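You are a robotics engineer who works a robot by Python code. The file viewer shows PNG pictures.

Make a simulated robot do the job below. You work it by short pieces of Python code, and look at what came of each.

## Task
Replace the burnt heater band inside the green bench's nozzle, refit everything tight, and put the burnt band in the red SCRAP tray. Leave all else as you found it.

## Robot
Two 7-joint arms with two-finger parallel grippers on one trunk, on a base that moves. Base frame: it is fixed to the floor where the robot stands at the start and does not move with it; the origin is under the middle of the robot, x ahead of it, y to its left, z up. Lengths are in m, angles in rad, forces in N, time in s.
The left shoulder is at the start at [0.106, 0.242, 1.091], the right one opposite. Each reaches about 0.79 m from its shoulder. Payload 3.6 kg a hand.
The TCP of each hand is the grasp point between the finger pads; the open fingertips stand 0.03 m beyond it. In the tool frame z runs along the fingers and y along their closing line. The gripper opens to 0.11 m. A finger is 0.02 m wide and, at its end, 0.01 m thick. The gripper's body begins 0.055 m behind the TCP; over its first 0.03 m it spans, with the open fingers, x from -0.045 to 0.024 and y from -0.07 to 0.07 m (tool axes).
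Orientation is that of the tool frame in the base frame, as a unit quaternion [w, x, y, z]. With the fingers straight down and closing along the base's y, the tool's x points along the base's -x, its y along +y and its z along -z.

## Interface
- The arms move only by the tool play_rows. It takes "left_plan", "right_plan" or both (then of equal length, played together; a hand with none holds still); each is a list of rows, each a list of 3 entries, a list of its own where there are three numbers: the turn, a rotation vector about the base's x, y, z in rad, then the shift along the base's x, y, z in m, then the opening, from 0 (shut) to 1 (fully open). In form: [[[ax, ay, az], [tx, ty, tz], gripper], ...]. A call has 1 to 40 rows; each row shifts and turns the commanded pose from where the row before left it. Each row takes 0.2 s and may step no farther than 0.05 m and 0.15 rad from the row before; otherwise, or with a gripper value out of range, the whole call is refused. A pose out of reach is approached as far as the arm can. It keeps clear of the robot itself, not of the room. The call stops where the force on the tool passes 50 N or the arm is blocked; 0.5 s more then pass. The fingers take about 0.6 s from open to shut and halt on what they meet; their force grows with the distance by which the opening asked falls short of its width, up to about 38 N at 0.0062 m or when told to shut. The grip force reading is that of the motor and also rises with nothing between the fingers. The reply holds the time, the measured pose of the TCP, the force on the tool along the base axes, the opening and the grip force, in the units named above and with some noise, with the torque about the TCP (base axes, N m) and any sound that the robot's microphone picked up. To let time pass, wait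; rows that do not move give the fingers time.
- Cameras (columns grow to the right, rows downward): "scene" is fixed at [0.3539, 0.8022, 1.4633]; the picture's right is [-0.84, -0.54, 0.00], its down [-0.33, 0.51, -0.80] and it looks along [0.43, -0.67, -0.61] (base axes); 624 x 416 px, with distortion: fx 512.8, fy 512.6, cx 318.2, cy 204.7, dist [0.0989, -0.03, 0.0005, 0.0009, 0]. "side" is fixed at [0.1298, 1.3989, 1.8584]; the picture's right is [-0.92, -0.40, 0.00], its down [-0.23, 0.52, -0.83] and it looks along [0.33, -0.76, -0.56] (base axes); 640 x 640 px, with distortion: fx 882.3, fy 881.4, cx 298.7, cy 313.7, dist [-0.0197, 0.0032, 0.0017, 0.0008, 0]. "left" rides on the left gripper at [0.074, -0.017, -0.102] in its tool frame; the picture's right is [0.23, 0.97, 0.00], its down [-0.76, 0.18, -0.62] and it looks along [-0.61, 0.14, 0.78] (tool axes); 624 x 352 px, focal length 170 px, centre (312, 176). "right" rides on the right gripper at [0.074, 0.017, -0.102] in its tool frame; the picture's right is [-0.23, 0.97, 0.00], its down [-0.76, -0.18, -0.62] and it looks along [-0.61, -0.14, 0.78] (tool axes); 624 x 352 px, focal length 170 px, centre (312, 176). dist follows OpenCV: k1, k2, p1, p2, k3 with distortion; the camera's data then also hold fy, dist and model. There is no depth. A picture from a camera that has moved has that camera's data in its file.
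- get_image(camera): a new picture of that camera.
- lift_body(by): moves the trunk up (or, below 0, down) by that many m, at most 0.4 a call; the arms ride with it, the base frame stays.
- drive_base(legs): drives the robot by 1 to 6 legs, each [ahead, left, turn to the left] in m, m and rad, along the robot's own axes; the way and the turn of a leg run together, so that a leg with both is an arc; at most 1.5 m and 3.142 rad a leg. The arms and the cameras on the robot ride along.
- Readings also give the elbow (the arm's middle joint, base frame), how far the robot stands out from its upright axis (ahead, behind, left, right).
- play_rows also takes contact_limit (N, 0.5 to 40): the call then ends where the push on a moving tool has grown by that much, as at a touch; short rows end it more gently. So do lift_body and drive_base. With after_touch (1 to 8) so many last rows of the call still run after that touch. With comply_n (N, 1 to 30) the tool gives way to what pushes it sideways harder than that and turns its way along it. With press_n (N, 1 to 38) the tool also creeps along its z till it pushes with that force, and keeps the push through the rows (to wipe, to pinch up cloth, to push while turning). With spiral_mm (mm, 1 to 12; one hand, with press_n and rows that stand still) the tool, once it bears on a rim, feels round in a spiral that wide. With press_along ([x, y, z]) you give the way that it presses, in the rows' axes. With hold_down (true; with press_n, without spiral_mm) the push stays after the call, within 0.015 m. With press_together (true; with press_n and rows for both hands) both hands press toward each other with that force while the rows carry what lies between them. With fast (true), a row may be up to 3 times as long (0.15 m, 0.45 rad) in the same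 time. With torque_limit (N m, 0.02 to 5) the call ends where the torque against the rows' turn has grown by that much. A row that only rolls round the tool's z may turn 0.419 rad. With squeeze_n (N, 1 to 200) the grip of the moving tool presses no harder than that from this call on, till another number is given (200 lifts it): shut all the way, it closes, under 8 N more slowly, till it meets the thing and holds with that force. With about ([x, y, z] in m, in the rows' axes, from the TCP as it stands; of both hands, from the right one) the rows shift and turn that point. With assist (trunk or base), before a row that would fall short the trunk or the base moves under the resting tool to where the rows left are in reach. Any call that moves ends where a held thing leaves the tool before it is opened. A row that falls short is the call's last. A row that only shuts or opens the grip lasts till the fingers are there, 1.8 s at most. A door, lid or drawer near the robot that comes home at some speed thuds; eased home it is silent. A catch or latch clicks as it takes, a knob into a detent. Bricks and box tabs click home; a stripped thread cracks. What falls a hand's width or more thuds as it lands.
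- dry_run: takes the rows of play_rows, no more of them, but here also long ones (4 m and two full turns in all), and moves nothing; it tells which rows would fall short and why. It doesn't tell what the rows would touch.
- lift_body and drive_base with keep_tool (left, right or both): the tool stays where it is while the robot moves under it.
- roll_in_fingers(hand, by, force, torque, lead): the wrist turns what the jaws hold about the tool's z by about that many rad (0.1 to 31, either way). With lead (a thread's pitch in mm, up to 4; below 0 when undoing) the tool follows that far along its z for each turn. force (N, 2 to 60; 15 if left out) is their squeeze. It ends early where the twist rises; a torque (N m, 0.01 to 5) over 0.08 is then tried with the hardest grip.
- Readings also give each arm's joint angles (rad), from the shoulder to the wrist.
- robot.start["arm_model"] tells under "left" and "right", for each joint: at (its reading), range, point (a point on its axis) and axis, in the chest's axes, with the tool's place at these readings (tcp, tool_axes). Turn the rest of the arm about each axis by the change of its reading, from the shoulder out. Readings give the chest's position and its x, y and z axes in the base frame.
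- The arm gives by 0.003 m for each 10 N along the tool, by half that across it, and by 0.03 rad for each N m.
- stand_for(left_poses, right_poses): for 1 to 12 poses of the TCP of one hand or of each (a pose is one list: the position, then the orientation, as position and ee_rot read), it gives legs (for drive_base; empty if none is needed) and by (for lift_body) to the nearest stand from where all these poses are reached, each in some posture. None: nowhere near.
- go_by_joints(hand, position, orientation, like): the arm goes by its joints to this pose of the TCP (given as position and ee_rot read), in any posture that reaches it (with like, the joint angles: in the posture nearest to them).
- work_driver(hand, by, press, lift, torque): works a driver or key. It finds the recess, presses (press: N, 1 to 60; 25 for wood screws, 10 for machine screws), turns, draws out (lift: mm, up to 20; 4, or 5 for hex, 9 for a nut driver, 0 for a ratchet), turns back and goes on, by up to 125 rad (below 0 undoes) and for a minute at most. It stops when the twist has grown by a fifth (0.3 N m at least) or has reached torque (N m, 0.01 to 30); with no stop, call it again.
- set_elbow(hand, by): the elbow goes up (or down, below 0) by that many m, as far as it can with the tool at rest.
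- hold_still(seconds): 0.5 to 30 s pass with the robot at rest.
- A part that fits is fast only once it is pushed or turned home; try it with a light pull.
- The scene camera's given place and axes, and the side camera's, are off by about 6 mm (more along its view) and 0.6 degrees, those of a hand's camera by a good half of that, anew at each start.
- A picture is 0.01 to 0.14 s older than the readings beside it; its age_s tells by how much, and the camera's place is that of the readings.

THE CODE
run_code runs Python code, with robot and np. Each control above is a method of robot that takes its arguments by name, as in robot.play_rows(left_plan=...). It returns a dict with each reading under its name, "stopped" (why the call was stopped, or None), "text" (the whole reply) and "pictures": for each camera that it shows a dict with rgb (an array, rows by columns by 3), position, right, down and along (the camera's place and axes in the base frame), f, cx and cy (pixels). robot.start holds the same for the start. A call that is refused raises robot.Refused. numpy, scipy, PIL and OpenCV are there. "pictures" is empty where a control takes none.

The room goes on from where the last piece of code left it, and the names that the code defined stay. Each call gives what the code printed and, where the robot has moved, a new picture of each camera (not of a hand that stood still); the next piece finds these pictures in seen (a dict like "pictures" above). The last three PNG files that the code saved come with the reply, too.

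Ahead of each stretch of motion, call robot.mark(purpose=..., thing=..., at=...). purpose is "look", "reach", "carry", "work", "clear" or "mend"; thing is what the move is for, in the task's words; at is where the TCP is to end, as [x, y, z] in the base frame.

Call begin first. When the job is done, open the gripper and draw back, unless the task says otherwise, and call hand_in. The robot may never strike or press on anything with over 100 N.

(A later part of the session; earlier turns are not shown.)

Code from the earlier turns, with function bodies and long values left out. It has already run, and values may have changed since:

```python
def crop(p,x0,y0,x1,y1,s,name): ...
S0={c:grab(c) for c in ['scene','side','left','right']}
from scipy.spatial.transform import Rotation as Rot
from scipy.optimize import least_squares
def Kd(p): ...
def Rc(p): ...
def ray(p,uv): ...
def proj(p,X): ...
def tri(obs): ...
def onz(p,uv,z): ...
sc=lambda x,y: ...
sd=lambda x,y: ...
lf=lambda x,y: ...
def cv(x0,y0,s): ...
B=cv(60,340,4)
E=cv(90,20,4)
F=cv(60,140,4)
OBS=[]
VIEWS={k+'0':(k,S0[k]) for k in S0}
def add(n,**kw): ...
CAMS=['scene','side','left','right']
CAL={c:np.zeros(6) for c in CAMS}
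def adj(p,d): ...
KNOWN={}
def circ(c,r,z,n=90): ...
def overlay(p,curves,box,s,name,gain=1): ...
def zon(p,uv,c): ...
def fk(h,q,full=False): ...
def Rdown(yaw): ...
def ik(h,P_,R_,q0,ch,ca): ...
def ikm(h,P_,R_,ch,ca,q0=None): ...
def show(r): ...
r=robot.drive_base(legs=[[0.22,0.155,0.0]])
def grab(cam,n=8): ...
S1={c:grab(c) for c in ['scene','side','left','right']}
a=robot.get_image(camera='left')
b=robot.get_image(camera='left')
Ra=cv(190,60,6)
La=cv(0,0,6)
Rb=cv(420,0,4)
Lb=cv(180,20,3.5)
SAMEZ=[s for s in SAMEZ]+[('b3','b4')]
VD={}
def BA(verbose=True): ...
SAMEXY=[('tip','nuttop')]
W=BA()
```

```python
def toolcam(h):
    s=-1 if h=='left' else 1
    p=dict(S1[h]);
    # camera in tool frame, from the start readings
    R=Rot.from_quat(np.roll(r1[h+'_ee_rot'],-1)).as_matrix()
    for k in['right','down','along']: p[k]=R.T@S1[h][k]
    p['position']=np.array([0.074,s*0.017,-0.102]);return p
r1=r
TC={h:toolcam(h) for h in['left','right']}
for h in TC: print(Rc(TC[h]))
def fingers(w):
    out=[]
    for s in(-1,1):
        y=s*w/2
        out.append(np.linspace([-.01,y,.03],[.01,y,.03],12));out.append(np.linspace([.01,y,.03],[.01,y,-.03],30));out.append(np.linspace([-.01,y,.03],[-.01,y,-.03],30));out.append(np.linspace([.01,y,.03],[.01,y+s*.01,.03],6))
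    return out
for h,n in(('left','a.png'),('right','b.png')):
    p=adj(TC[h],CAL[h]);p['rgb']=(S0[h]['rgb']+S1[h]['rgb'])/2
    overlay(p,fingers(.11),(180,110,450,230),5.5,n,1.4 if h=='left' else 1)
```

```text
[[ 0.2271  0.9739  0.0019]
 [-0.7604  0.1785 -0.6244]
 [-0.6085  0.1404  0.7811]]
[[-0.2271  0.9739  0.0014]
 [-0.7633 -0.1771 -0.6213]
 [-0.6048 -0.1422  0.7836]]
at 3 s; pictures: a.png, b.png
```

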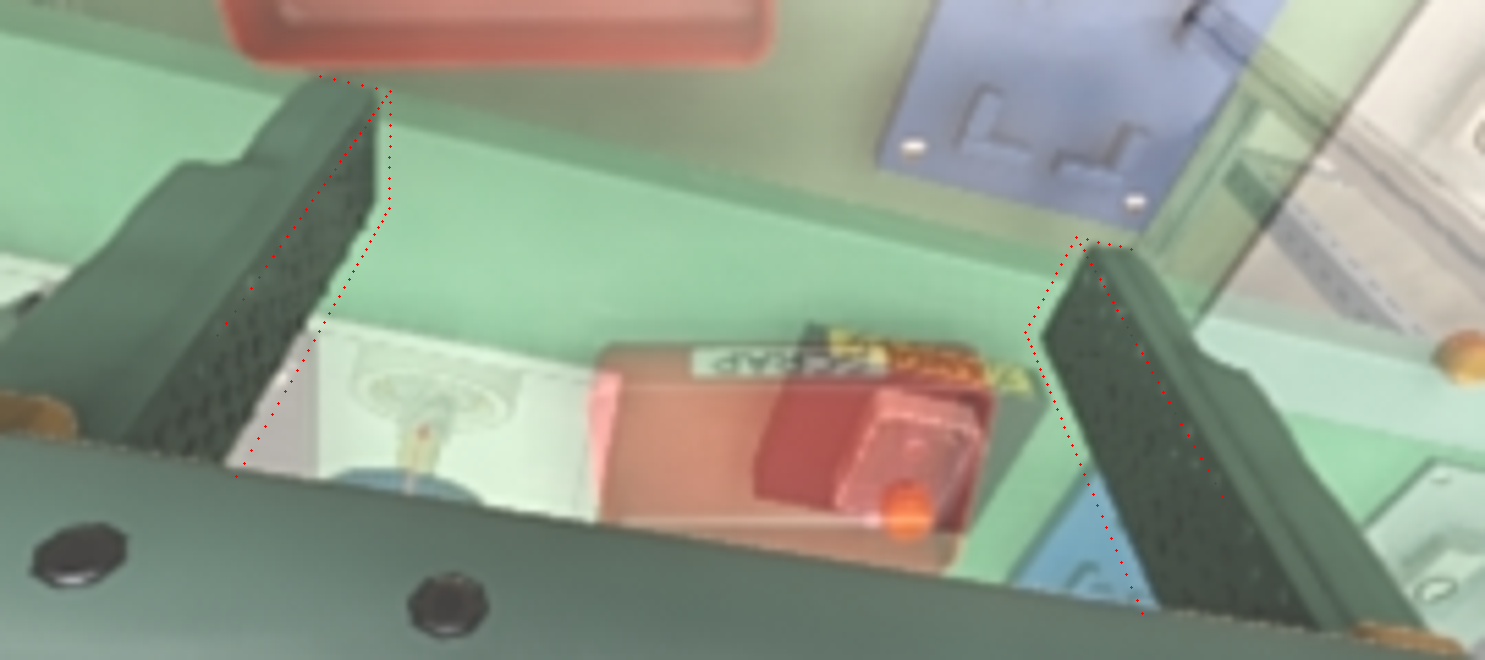

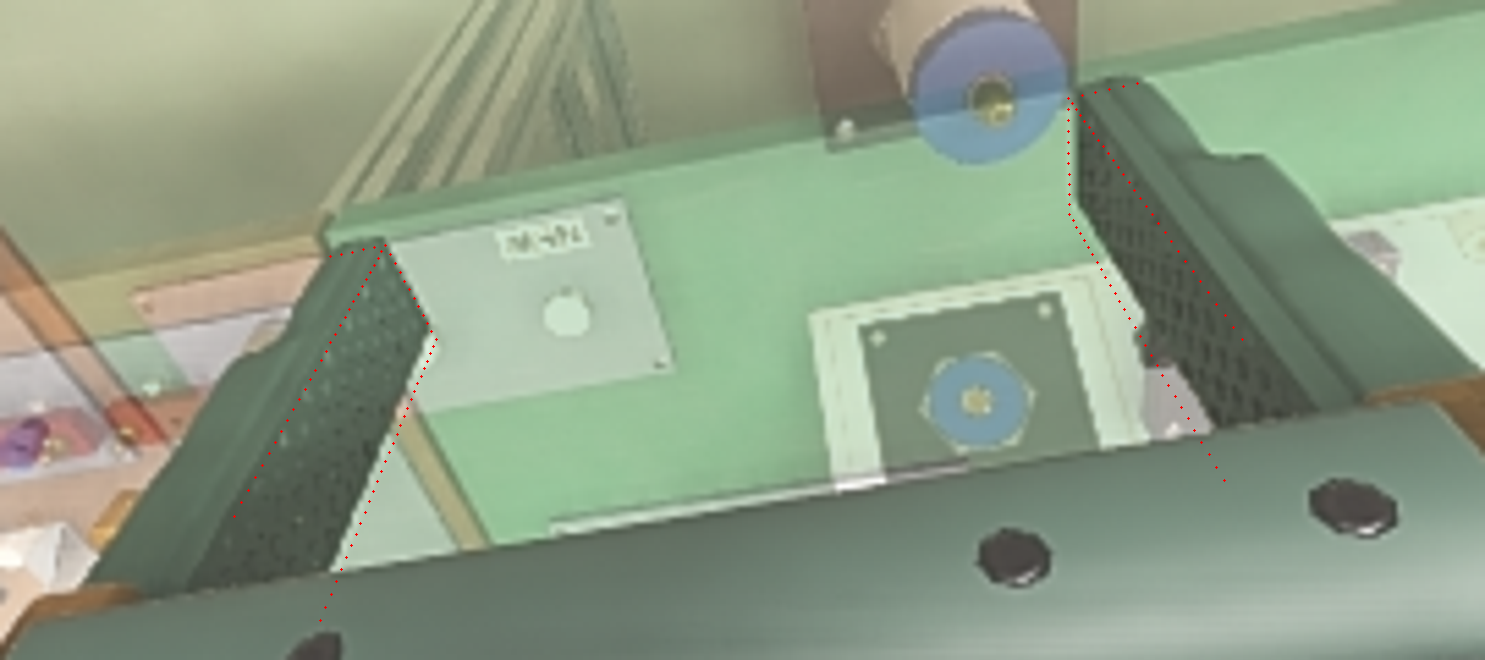

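```python
G=cv(180,110,5.5)
FT={'left':[((1,-1),G(375,92)),((-1,-1),G(377,200)),((1,1),G(1088,247)),((-1,1),G(1043,337))],
    'right':[((1,-1),G(383,238)),((-1,-1),G(430,325)),((1,1),G(1078,93)),((-1,1),G(1078,200))]}
for h in TC:
    s=-1 if h=='left' else 1
    TC[h]['right']=np.array([-s*0.2278,0.9737,0]);al=np.array([-0.6062,-s*0.1418,0.7826]);TC[h]['along']=al;TC[h]['down']=np.cross(al,TC[h]['right'])
def BA(verbose=True):
    names=sorted({o[0] for o in OBS})
    X0=[tri([(VIEWS[v][1],uv) for n,v,uv in OBS if n==k])[0] if k not in W else W[k] for k in names]
    ix={k:i for i,k in enumerate(names)}
    hv=[v for v in VIEWS if VIEWS[v][0] in('left','right')]
    byv={v:([ix[n] for n,vv,uv in OBS if vv==v],np.array([uv for n,vv,uv in OBS if vv==v])) for v in VIEWS}
    n0=24+6*len(hv)
    def f(x):
        g=x[-3:];x=x[:-3]
        d=x[:24].reshape(4,6);e=x[24:n0].reshape(-1,6);X=x[n0:].reshape(-1,3);r=[]
        for v,(ii,uv) in byv.items():
            if not ii: continue
            c,p=VIEWS[v]
            r.append(((proj(adj(p,d[CAMS.index(c)]+(e[hv.index(v)] if v in hv else 0)),X[ii])-uv)/0.35).ravel())
        for i,c in enumerate(CAMS):
            s=1 if i<2 else .55
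            r.append(d[i]/(s*np.array([.004,.004,.007,.007,.007,.007])))
        for h in FT:
            r.append(((proj(adj(TC[h],d[CAMS.index(h)]),[[a*g[0],b*g[1],g[2]] for (a,b),uv in FT[h]])-[uv for _,uv in FT[h]])/0.45).ravel())
        r.append((g-[.01,.055,.03])/[.001,.001,.0007])
        r.append((e/[.0007,.0007,.0007,.002,.002,.002]).ravel())
        r.append([(X[ix[a],2]-X[ix[b],2])/.0005 for a,b in SAMEZ])
        for a,b in SAMEXY: r.append((X[ix[a],:2]-X[ix[b],:2])/.0002)
        r.append(((X[ix['s1']]+X[ix['s3']])/2-X[ix['nuttop']])[:2]/.0004)
        for k,(P_,s) in KNOWN.items(): r.append((X[ix[k]]-P_)/np.array(s))
        return np.concatenate(r)
    s=least_squares(f,np.r_[np.zeros(n0),np.ravel(X0),.01,.055,.03],loss='soft_l1',x_scale=0.003)
    d=s.x[:24].reshape(4,6);X=s.x[n0:-3].reshape(-1,3);e=s.x[24:n0].reshape(-1,6)
    for i,c in enumerate(CAMS): CAL[c]=d[i]
    for v in VIEWS: VD[v]=adj(VIEWS[v][1],CAL[VIEWS[v][0]]+(e[hv.index(v)] if v in hv else 0))
    cov=np.linalg.inv(s.jac.T@s.jac);sg=np.sqrt(np.diag(cov))[n0:-3].reshape(-1,3)
    print(d,s.cost,s.x[-3:]);print(dict(zip(hv,e.round(4).tolist())))
    for k in names:
        er=[(v,np.round(proj(VD[v],X[ix[k]])[0]-uv,1).tolist()) for n,v,uv in OBS if n==k];er=[a for a in er if max(map(abs,a[1]))>0.7]
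        if verbose is True or k in verbose or er: print(k,X[ix[k]],sg[ix[k]],er)
    return dict(zip(names,X))
W=BA(['nuttop','tip','bandtop','plate_bot','s1','h1'])
def Rof(r,h): return Rot.from_quat(np.roll(r[h+'_ee_rot'],-1))
def path(p0,R0,way,R1,g0,g1,n,gspan=(0,1),rspan=(0,1),rad=0.03):
    # rounded polyline, eased in and out
    P_=[np.array(p0,float)]+[np.array(w,float) for w in way]
    pts_=[P_[0]]
    for i in range(1,len(P_)-1):
        a,b,c=P_[i-1],P_[i],P_[i+1]
        la,lc=np.linalg.norm(a-b),np.linalg.norm(c-b)
        s=b+(a-b)/la*min(rad,la*(.95 if i==1 else .5));e=b+(c-b)/lc*min(rad,lc*(.95 if i==len(P_)-2 else .5))
        for t in np.linspace(0,1,12): pts_.append((1-t)**2*s+2*t*(1-t)*b+t*t*e)
    pts_.append(P_[-1]);pts_=np.array(pts_)
    L=np.r_[0,np.cumsum(np.linalg.norm(np.diff(pts_,axis=0),axis=1)+1e-12)]
    v=np.minimum(1,np.minimum(np.arange(n)+.6,np.arange(n)[::-1]+.6)/3);u=np.r_[0,np.cumsum(v)/v.sum()]
    X=np.array([np.interp(u*L[-1],L,pts_[:,k]) for k in range(3)]).T
    rv=(R1*R0.inv()).as_rotvec() if R1 is not None else np.zeros(3)
    ur=np.clip((u-rspan[0])/(rspan[1]-rspan[0]),0,1);ug=np.clip((u-gspan[0])/(gspan[1]-gspan[0]),0,1)
    return [[(rv*(ur[i+1]-ur[i])).tolist(),(X[i+1]-X[i]).tolist(),float(g0+(g1-g0)*ug[i+1])] for i in range(n)]
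RD=lambda y:Rot.from_matrix(Rdown(y))
N=W['nuttop'].copy()
YL=-0.6;YR=-1.0
lp=path(r['left_position'],RD(0.003),[[N[0],N[1],1.045]],RD(YL),1,.75,14)
rp=path(r['right_position'],RD(0.003),[[.67,-.18,1.08]],RD(YR),1,.75,10)+[[[0,0,0],[0,0,0],.75]]*4
print(max(np.linalg.norm(x[1]) for x in lp+rp),max(np.linalg.norm(x[0]) for x in lp+rp))
print(robot.dry_run(left_plan=lp,right_plan=rp)['text'])
```

```text
[[-0.003   0.0012  0.0067 -0.003   0.0007 -0.0056]
 [ 0.0018  0.0044 -0.0033 -0.0016  0.003   0.007 ]
 [-0.0022 -0.0005  0.0018  0.0022 -0.0022  0.0002]
 [ 0.0013  0.0011 -0.0015 -0.      0.0023  0.0004]] 31.885116228266945 [0.0091 0.0561 0.0299]
{'left0': [-0.0002, 0.0001, -0.0009, 0.0001, 0.0001, -0.0005], 'right0': [0.0, 0.0001, 0.0001, 0.0006, 0.0005, -0.0008], 'left1': [0.0001, 0.0, -0.0001, 0.0006, -0.0007, -0.0006], 'right1': [0.0001, -0.0002, 0.0005, -0.0009, 0.0001, -0.0004]}
bandtop [ 0.77   -0.2927  0.9171] [0.0028 0.0039 0.0034] []
h1 [ 0.8294 -0.0986  0.8675] [0.0023 0.0018 0.0031] []
nuttop [0.6668 0.0688 0.972 ] [0.0016 0.0008 0.0025] []
plate_bot [0.614  0.1252 0.8607] [0.0016 0.002  0.0031] []
s1 [0.7128 0.1126 0.8829] [0.0017 0.0009 0.0026] []
s2 [0.6229 0.1154 0.8829] [0.0015 0.0008 0.0026] [('left0', [-1.5, 0.2])]
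tip [0.6668 0.0688 0.9876] [0.0016 0.0008 0.0025] []
0.031085809619920475 0.13930555555555557
every row is in reach
at 3 s; pictures: scene, side
```

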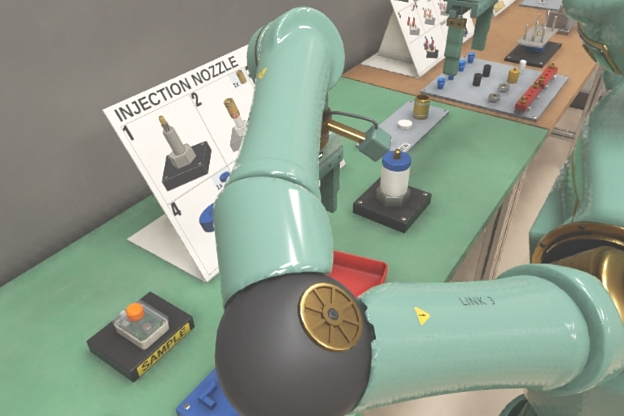

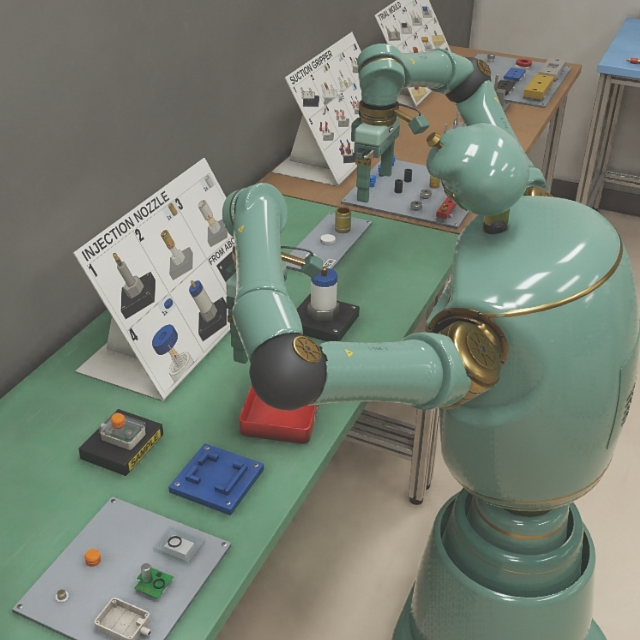

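```python
robot.mark(purpose='reach',thing="nozzle's blue nut",at=[float(N[0]),float(N[1]),1.045])
r=robot.play_rows(left_plan=lp,right_plan=rp);show(r)
r2=r
S2={c:grab(c) for c in ['scene','side','left','right']}
crop(S2['left'],220,30,420,210,6,'a.png')
crop(S2['right'],200,0,480,220,4.5,'b.png')
```

```text
time: 7.0
left_position: [0.6662, 0.0712, 1.046]
left_ee_rot: [-0.002, 0.298, 0.955, 0.0]
left_force: [0.2, -0.1, 0.0]
left_ft_torque: [-0.01, 0.0, 0.03]
left_grip_width: 0.083
left_finger_force: 0.0
left_joint angles: [2.236, -0.038, -1.583, 1.431, 2.632, -1.958, 1.513]
left_elbow: [0.6127, 0.3554, 1.2146]
right_position: [0.6679, -0.1819, 1.0789]
right_ee_rot: [-0.001, 0.484, 0.875, -0.002]
right_force: [-0.5, 0.0, 0.2]
right_ft_torque: [0.0, -0.01, 0.02]
right_grip_width: 0.082
right_finger_force: 0.1
right_joint angles: [2.512, 1.127, -1.827, 1.899, -2.019, 2.316, -2.199]
right_elbow: [0.452, -0.3564, 1.1859]
left joints allow a turn about the tool's z of: [5.236, -1.745]
right joints allow a turn about the tool's z of: [5.411, -0.873]
trunk travel left (down, up): [-0.209, 0.554]
robot x, y, heading: [0.22, 0.1575, -0.003]
stands out: [0.508, 0.305, 0.297, 0.582]
chest position: [0.3099, 0.1544, 1.0929]
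chest axes: [[0.9698, -0.0049, -0.2439], [0.0051, 1.0, 0.0002], [0.2439, -0.0014, 0.9698]]
at 7 s; pictures: scene, right, left, side, a.png, b.png
```

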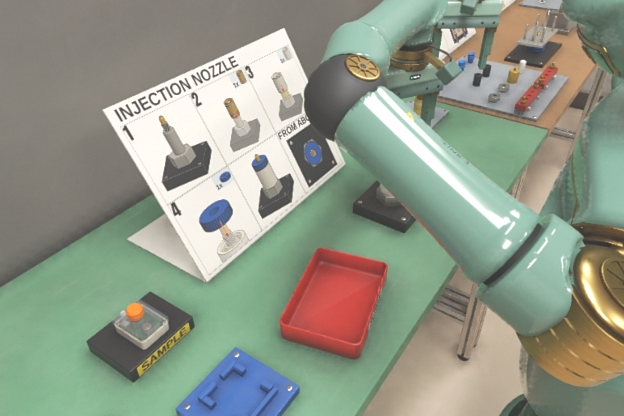

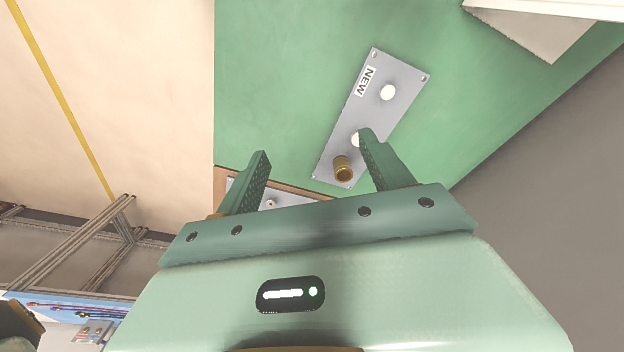

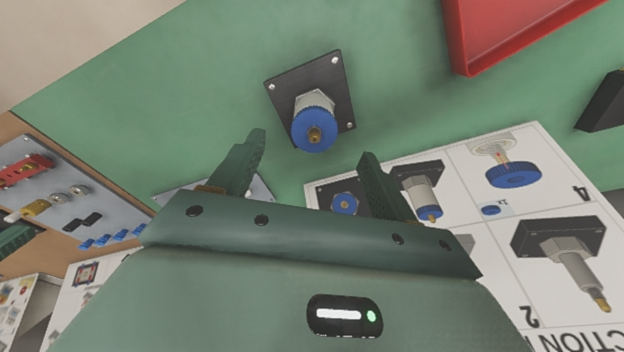

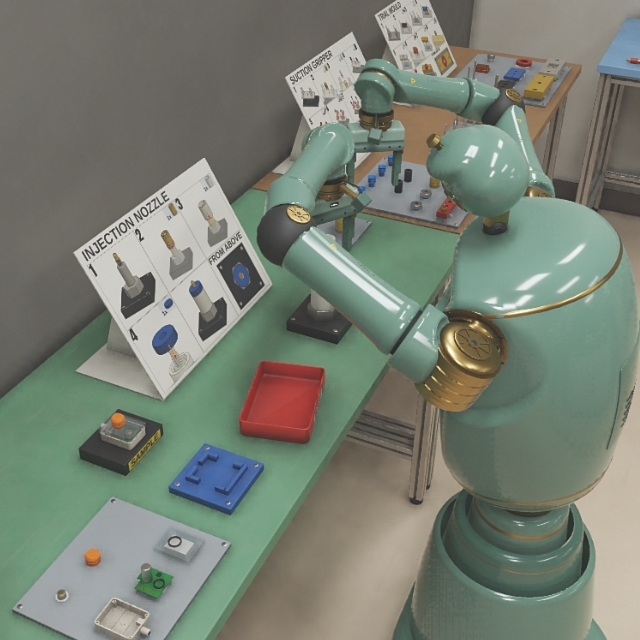

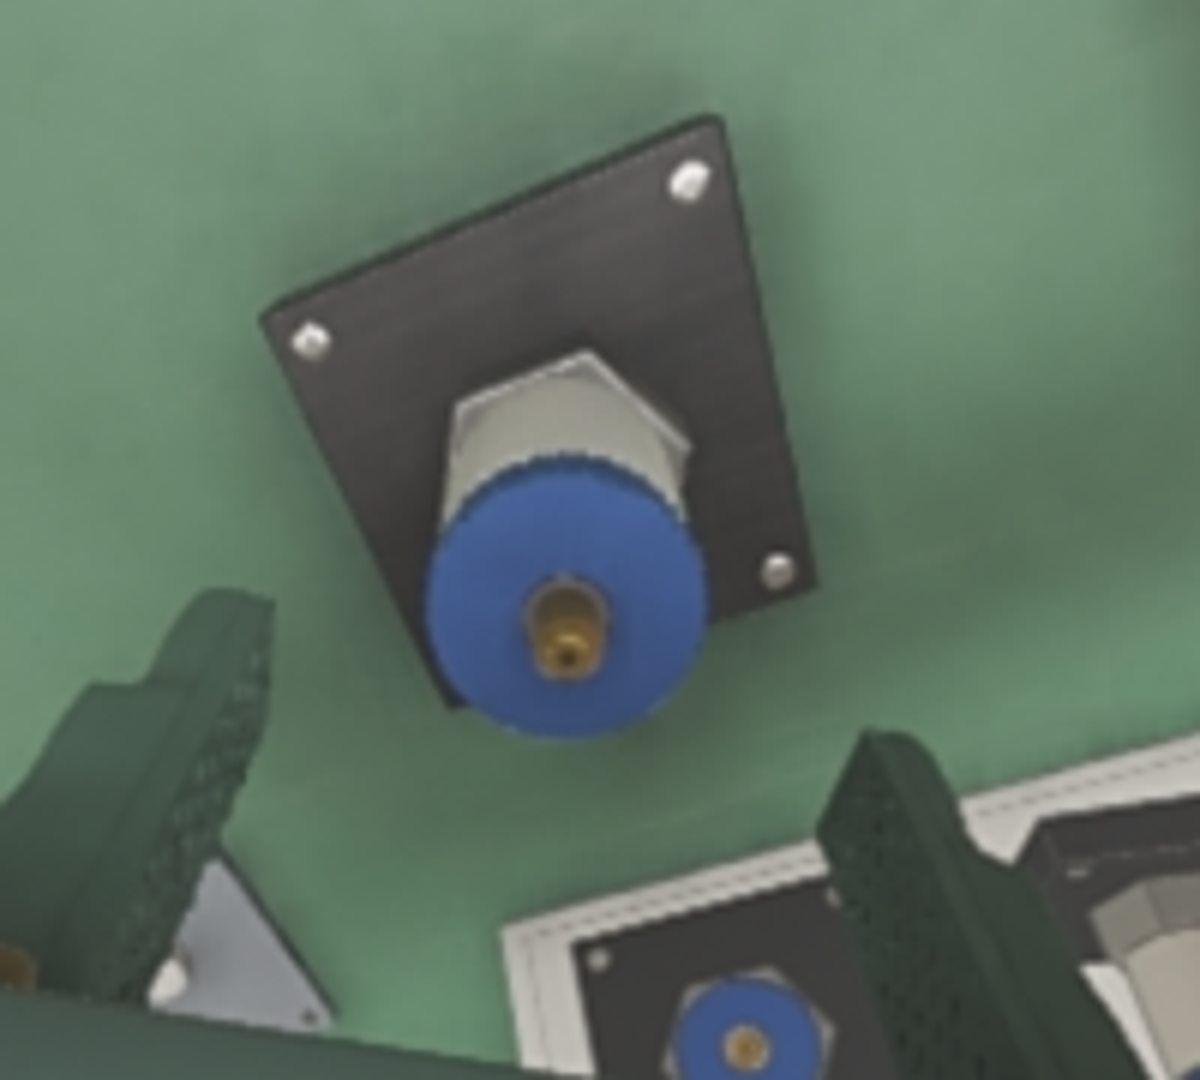

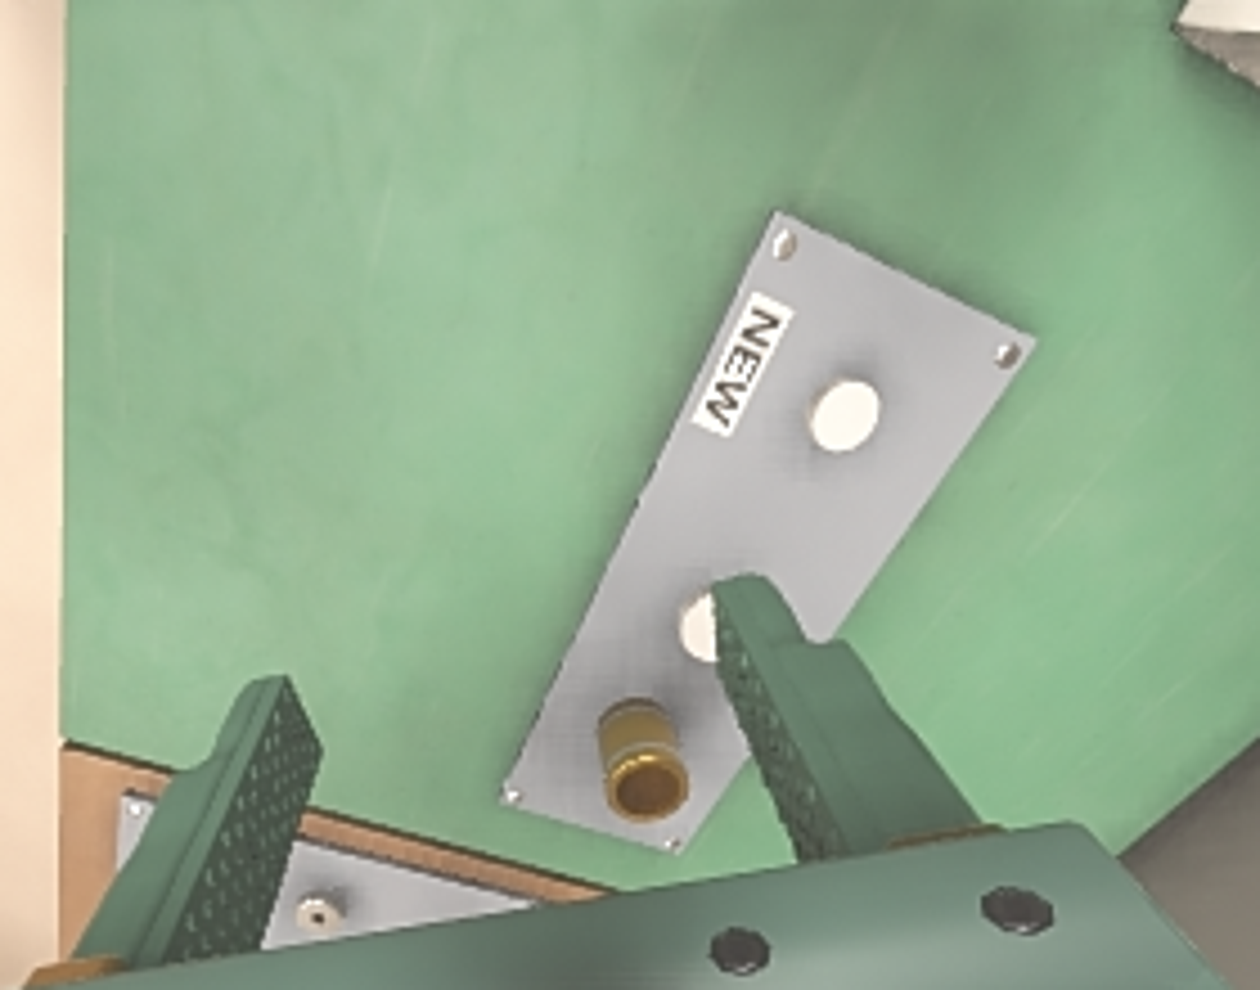

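```python
VIEWS['left2']=('left',S2['left']);VIEWS['right2']=('right',S2['right'])
L2=cv(220,30,6);R2=cv(200,0,4.5)
add('s3',left2=L2(311,341));add('s2',left2=L2(689,181));add('s1',left2=L2(777,570));add('tip',left2=L2(568,657));add('h1',left2=L2(311,1018),right2=R2(1007,354))
add('bd_br',left2=L2(501,927));add('fa',left2=L2(746,1047));add('nuttop',left2=L2(567,615))
add('h2',right2=R2(673,845));add('h3',right2=R2(513,796));add('rest1',right2=R2(845,415));add('bandtop',right2=R2(647,788))
add('h4',right2=R2(785,244),right1=Ra(607,538));SAMEZ.append(('h3','h4'))
W=BA(['nuttop','tip','bandtop','plate_bot','s1','h1','rest1','rest2'])
print(S2['left']['position'],S2['right']['position'],r['left_position'],r['left_joint angles'])
N=W['nuttop'].copy();z=N[2]
cur=[circ(N,.0252,z),circ(N,.0252,z-.012),circ(N,.025,z-.067),circ(N,.0075,z,30)]
overlay(VD['left2'],cur,(280,75,350,165),12,'a.png',1.3)
overlay(VD['left1'],cur,(0,30,120,115),10,'b.png',1.3)
overlay(VD['right1'],cur,(325,85,390,150),12,'c.png')
```

```text
[[-0.0036  0.0011  0.0076 -0.0021  0.0015 -0.0061]
 [ 0.0017  0.0036 -0.0022 -0.0006  0.0037  0.0065]
 [-0.0025 -0.001   0.0032  0.0043 -0.0037  0.0001]
 [ 0.0011  0.0009 -0.      0.0006  0.0011  0.0002]] 39.39890107370888 [0.009  0.0555 0.0298]
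{'left0': [-0.0002, 0.0001, -0.0006, 0.0002, -0.0001, 0.0], 'right0': [0.0001, 0.0002, 0.0001, 0.0004, 0.0005, -0.0011], 'left1': [0.0003, 0.0003, -0.0004, 0.0005, -0.0004, -0.0009], 'right1': [0.0008, -0.0002, 0.0008, -0.0012, -0.0002, -0.0009], 'left2': [-0.0007, -0.0004, 0.0001, 0.0002, 0.0001, -0.0002], 'right2': [-0.0, 0.0003, 0.0001, 0.001, -0.0005, 0.0005]}
bandtop [ 0.7694 -0.2875  0.9177] [0.0016 0.0022 0.0025] []
h1 [ 0.8305 -0.0977  0.8665] [0.0014 0.0011 0.0022] []
nuttop [0.668  0.0698 0.971 ] [0.001  0.0007 0.0019] []
plate_bot [0.615  0.1264 0.8601] [0.0011 0.0019 0.0027] []
rest1 [ 0.7824 -0.1334  0.8757] [0.0013 0.0012 0.0023] []
rest2 [ 0.7798 -0.2229  0.8757] [0.0016 0.0019 0.0023] []
s1 [0.714  0.1132 0.8818] [0.0011 0.0008 0.002 ] []
s2 [0.6239 0.1161 0.8818] [0.001  0.0007 0.002 ] [('left0', [-1.6, 0.1])]
tip [0.668  0.0697 0.9869] [0.001  0.0007 0.0019] []
[0.5959 0.0987 1.1469] [ 0.6439 -0.1103  1.1814] [0.6662, 0.0712, 1.046] [2.236, -0.038, -1.583, 1.431, 2.632, -1.958, 1.513]
at 7 s; pictures: a.png, b.png, c.png
```

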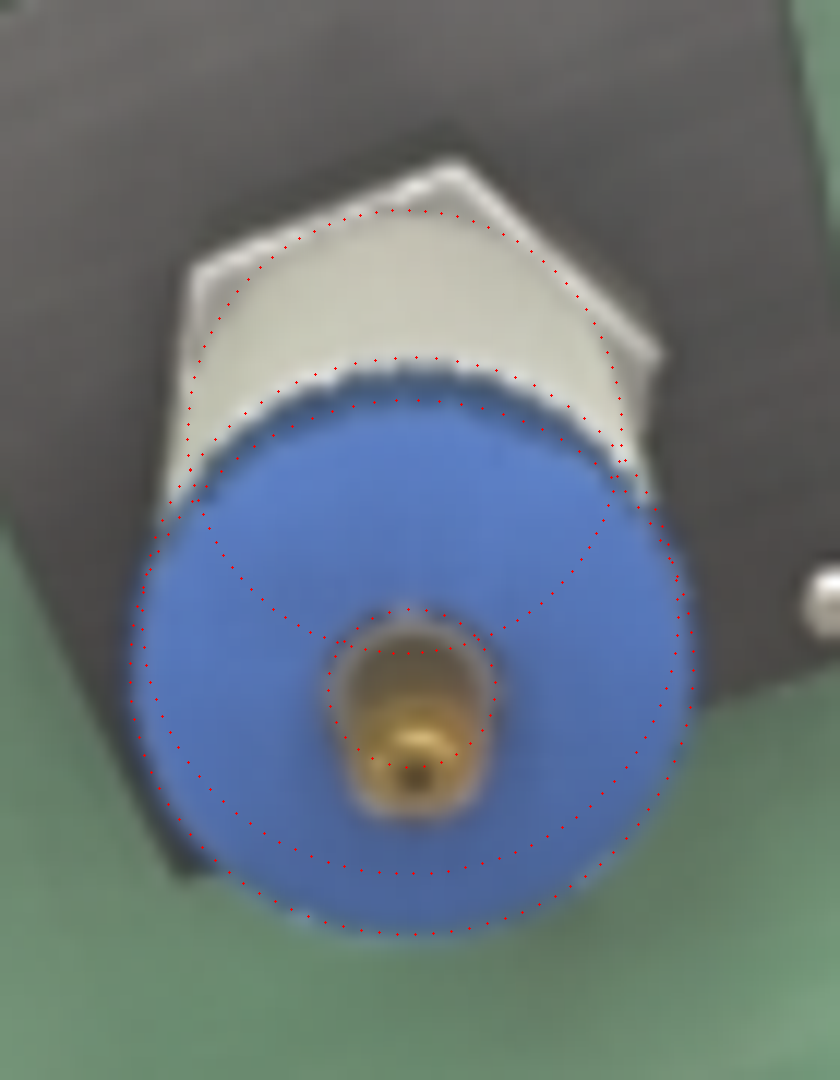

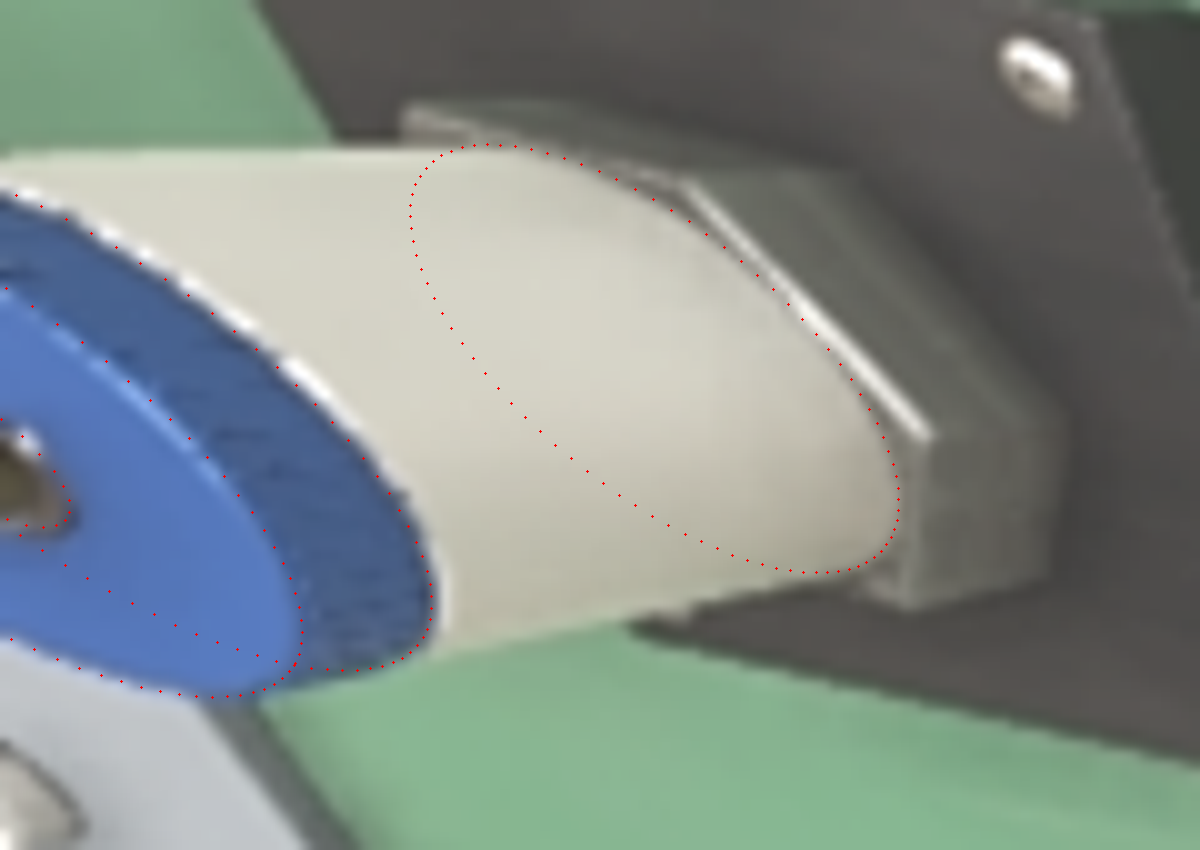

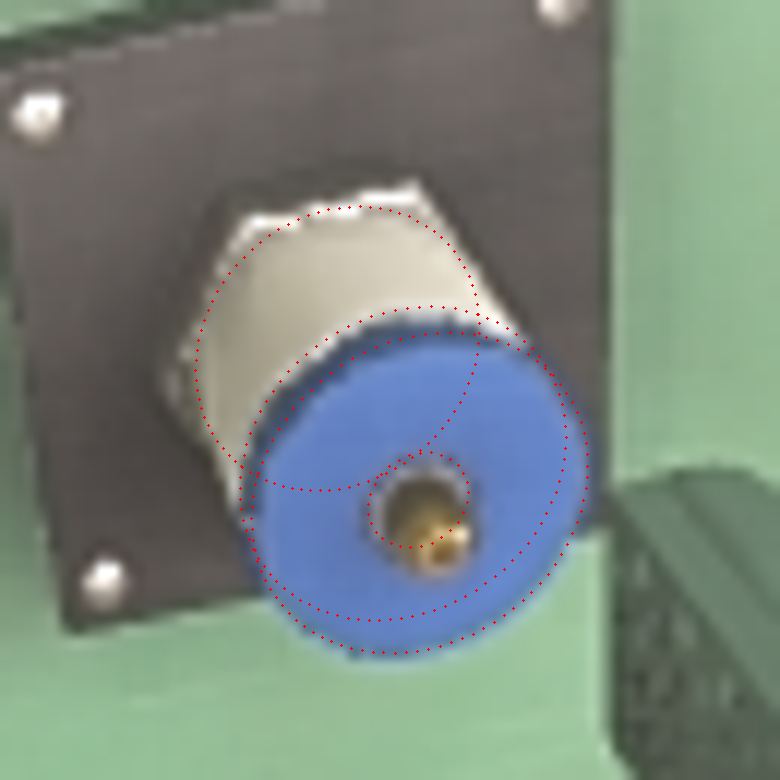

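```python
def tcp_from_cam(p,h):
    R=Rc(p).T@Rc(TC[h]); return np.array(p['position'])-R@TC[h]['position'],Rot.from_matrix(R)
def pose(r,h,p=None):
    if p is None: p=robot.get_image(camera=h)['pictures'][h]
    a,Ra_=tcp_from_cam(p,h);b=np.array(r[h+'_position'])
    return (a+b)/2,Rof(r,h),a
def tilt(R):
    M=R.as_matrix();return M[:,2].round(4),round(float(np.arctan2(-M[1,0],-M[0,0])),4)
pL,RL,a=pose(r,'left');print(pL,a,tilt(RL),tilt(tcp_from_cam(S2['left'],'left')[1]))
tgt=np.array([.6684,.0699,.9915])
robot.mark(purpose='reach',thing="nozzle's blue nut",at=tgt.tolist())
r=robot.play_rows(left_plan=path(pL,RL,[tgt],None,.75,.57,6));show(r)
S3=grab('left');print(tcp_from_cam(S3,'left')[0])
p=adj(S3,CAL['left'])
overlay(p,[circ(N,.0252,z),circ(N,.0252,z-.012),circ(N,.025,z-.067),circ(N,.0075,z,30)],(240,90,400,230),8,'a.png',1.3)
```

```text
[0.6661 0.071  1.0453] [0.6661 0.0708 1.0446] (array([-0.0038,  0.0012, -1.    ]), -0.6049) (array([-0.0033,  0.0024, -1.    ]), -0.606)
time: 8.9
left_position: [0.6695, 0.0685, 0.9923]
left_ee_rot: [-0.002, 0.298, 0.955, -0.001]
left_force: [-0.3, 0.5, -0.5]
left_ft_torque: [-0.02, 0.01, 0.0]
left_grip_width: 0.063
left_finger_force: 0.0
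left_joint angles: [2.115, -0.033, -1.607, 1.491, 2.478, -1.881, 1.517]
left_elbow: [0.6288, 0.3577, 1.1844]
right_position: [0.6679, -0.1819, 1.0788]
right_ee_rot: [-0.001, 0.484, 0.875, -0.002]
right_force: [0.2, -0.5, 0.4]
right_ft_torque: [0.0, 0.01, 0.01]
right_grip_width: 0.082
right_finger_force: 0.1
right_joint angles: [2.51, 1.127, -1.827, 1.899, -2.019, 2.316, -2.197]
right_elbow: [0.4503, -0.3565, 1.1891]
left joints allow a turn about the tool's z of: [5.236, -1.92]
trunk travel left (down, up): [-0.209, 0.554]
robot x, y, heading: [0.22, 0.1575, -0.003]
stands out: [0.508, 0.305, 0.297, 0.582]
chest position: [0.3099, 0.1544, 1.0931]
chest axes: [[0.9698, -0.0049, -0.2437], [0.0051, 1.0, 0.0002], [0.2437, -0.0014, 0.9698]]
[0.6689 0.0686 0.9914]
at 9 s; pictures: scene, left, side, a.png
```

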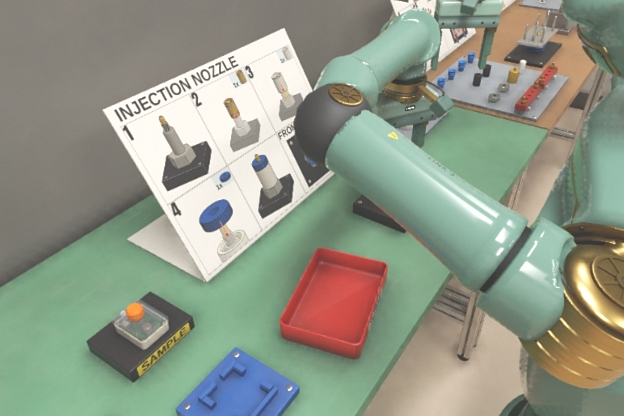

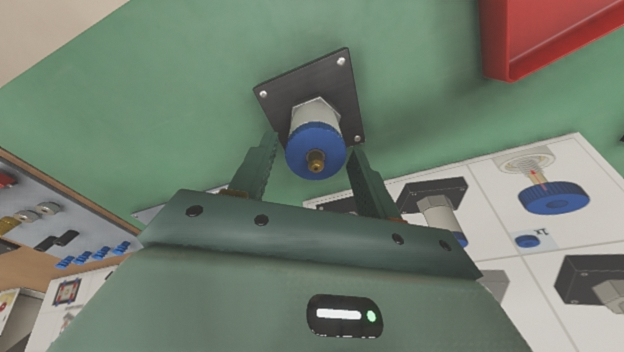

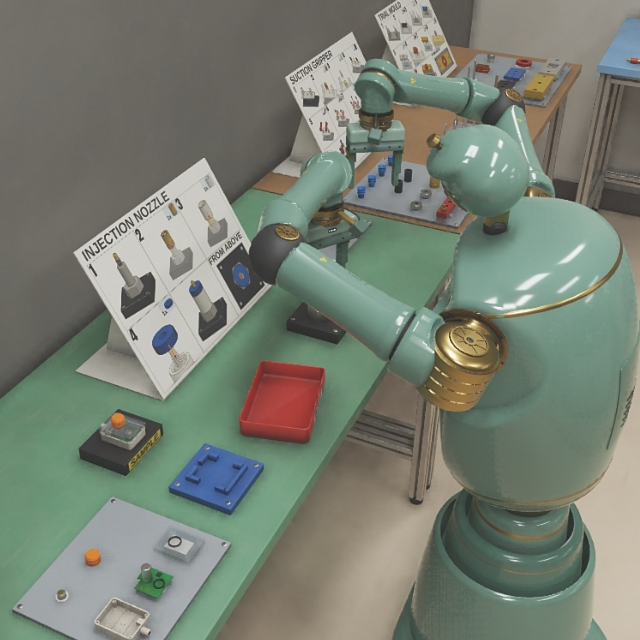

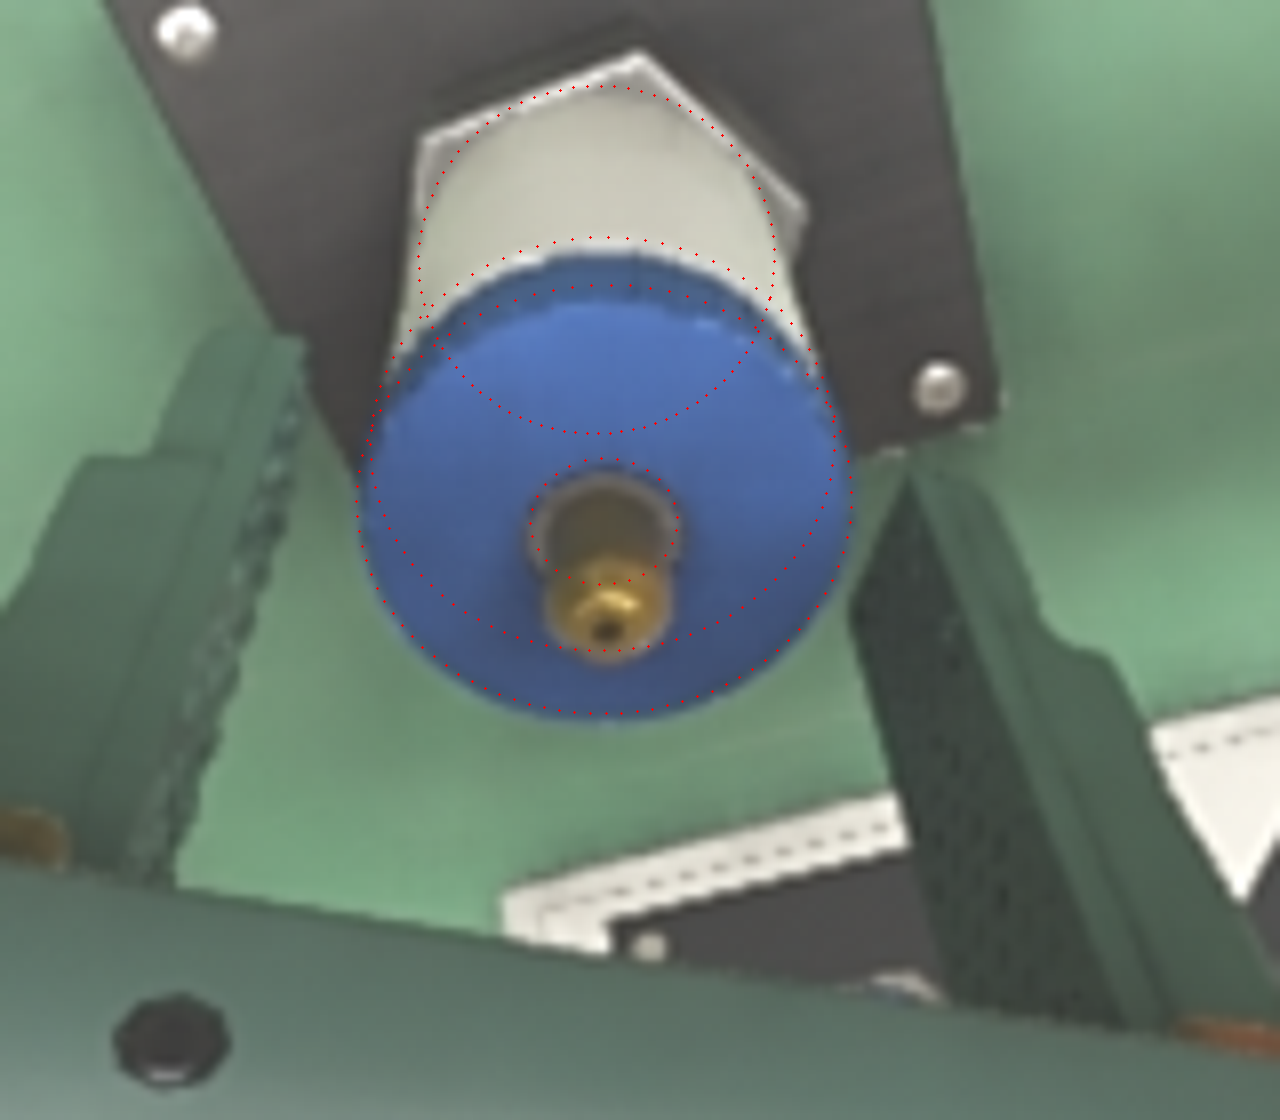

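```python
def brief(r,h):
    print({k.replace(h+'_',''):v for k,v in r.items() if k.startswith(h+'_') and 'elbow' not in k},'| stopped:',r['stopped'])
    known=('time','left_','right_','trunk','robot x','stands','chest','left joints','right joints')
    for l in r['text'].split('\n'):
        if not l.startswith(known): print('   >',l)
Z=[0,0,0]
robot.mark(purpose='work',thing="nozzle's blue nut",at=[.669,.069,.9915])
r=robot.play_rows(left_plan=[[Z,Z,0]]*4,squeeze_n=20);brief(r,'left')
S4=grab('left');print(tcp_from_cam(S4,'left')[0])
crop(S4,240,90,400,230,7,'a.png')
```

```text
{'position': [0.6701, 0.0682, 0.9912], 'ee_rot': [-0.001, 0.297, 0.955, 0.002], 'force': [0.6, 2.0, 0.2], 'mean force': [0.68, 1.5, 0.04], 'ft_torque': [0.03, -0.13, -0.06], 'grip_width': 0.0493, 'finger_force': 17.7, 'joint angles': [2.117, -0.037, -1.611, 1.487, 2.478, -1.883, 1.517]} | stopped: None
[0.6708 0.069  0.9902]
at 11 s; pictures: scene, left, side, a.png
```

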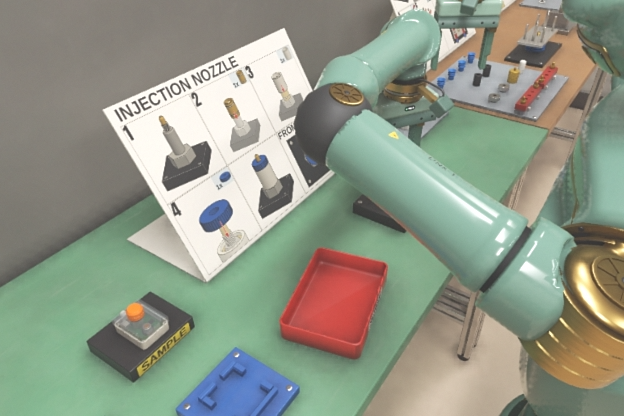

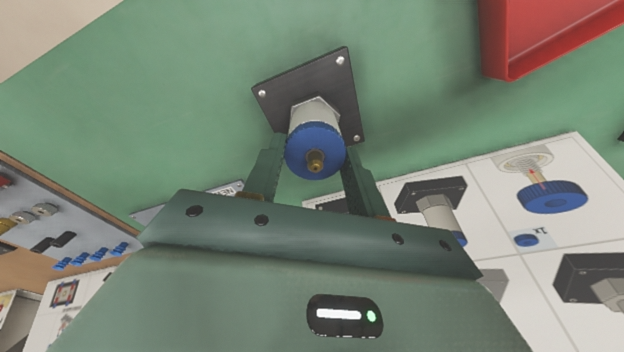

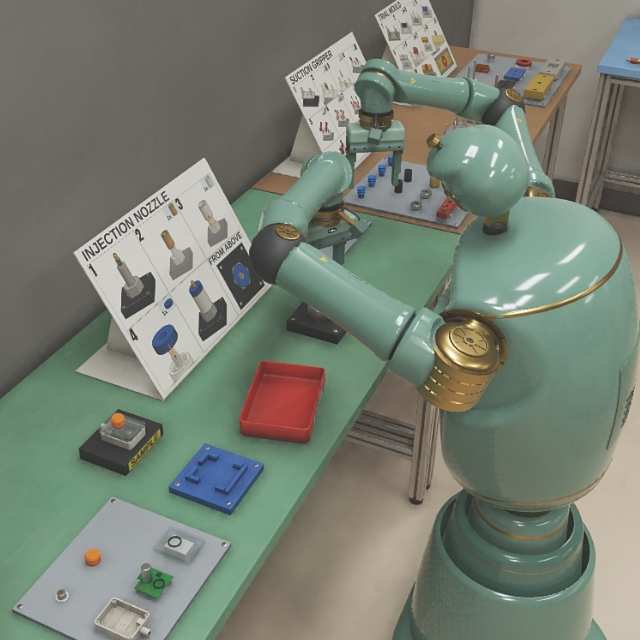

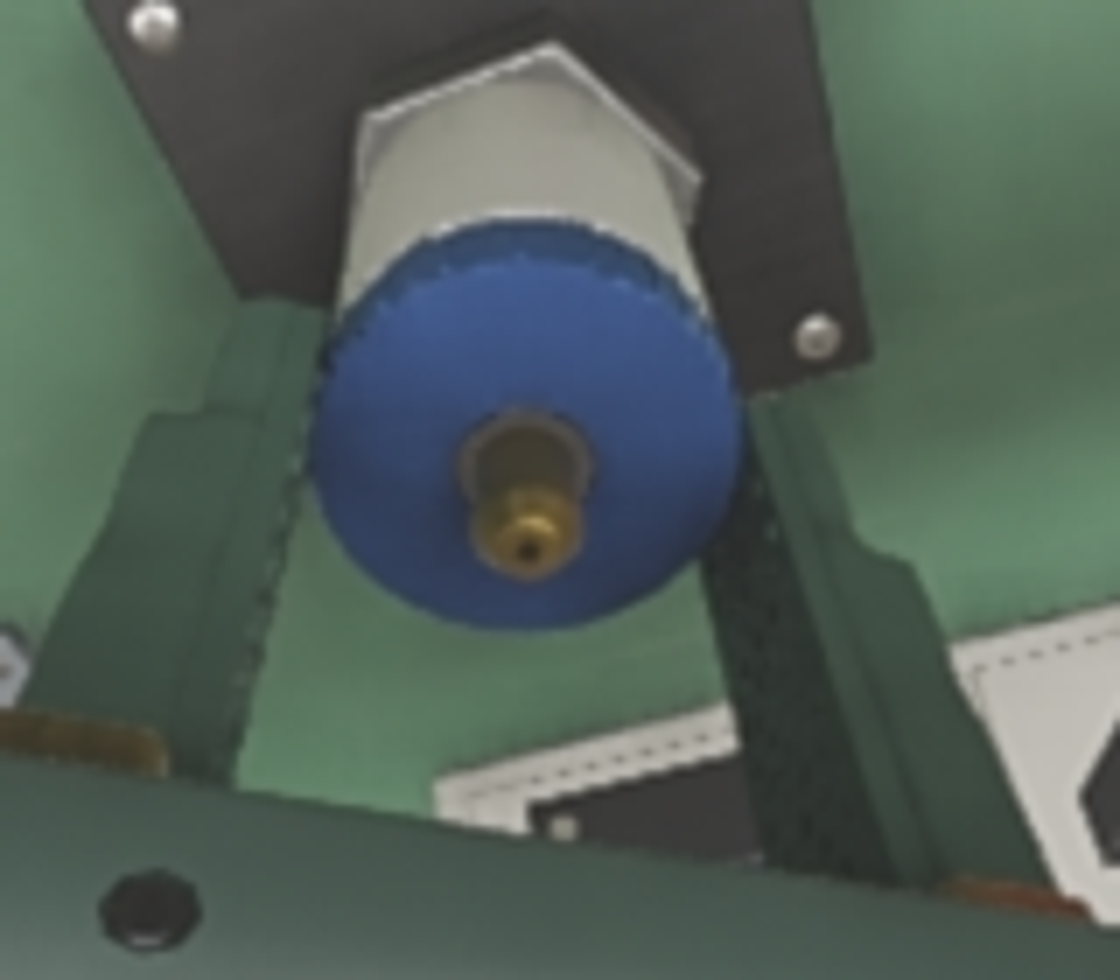

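```python
robot.mark(purpose='work',thing="nozzle's blue nut",at=[.6695,.069,.994])
r=robot.roll_in_fingers(hand='left',by=-6.3,force=25,torque=1.5,lead=-2);brief(r,'left')
S5=grab('left');print(tcp_from_cam(S5,'left')[0])
crop(S5,240,90,400,230,7,'a.png')
```

```text
{'position': [0.6683, 0.0694, 0.9931], 'ee_rot': [-0.003, 0.287, 0.958, -0.002], 'force': [0.9, -0.1, 0.4], 'mean force': [-0.32, 0.34, -0.13], 'ft_torque': [-0.01, -0.01, -0.02], 'grip_width': 0.0742, 'finger_force': 0.2, 'joint angles': [2.22, -0.04, -1.724, 1.492, 2.531, -1.737, 1.429]} | stopped: None
   > fingers rolled: -6.301
   > strokes: 4
[0.6693 0.0694 0.9916]
at 42 s; pictures: scene, left, side, a.png
```

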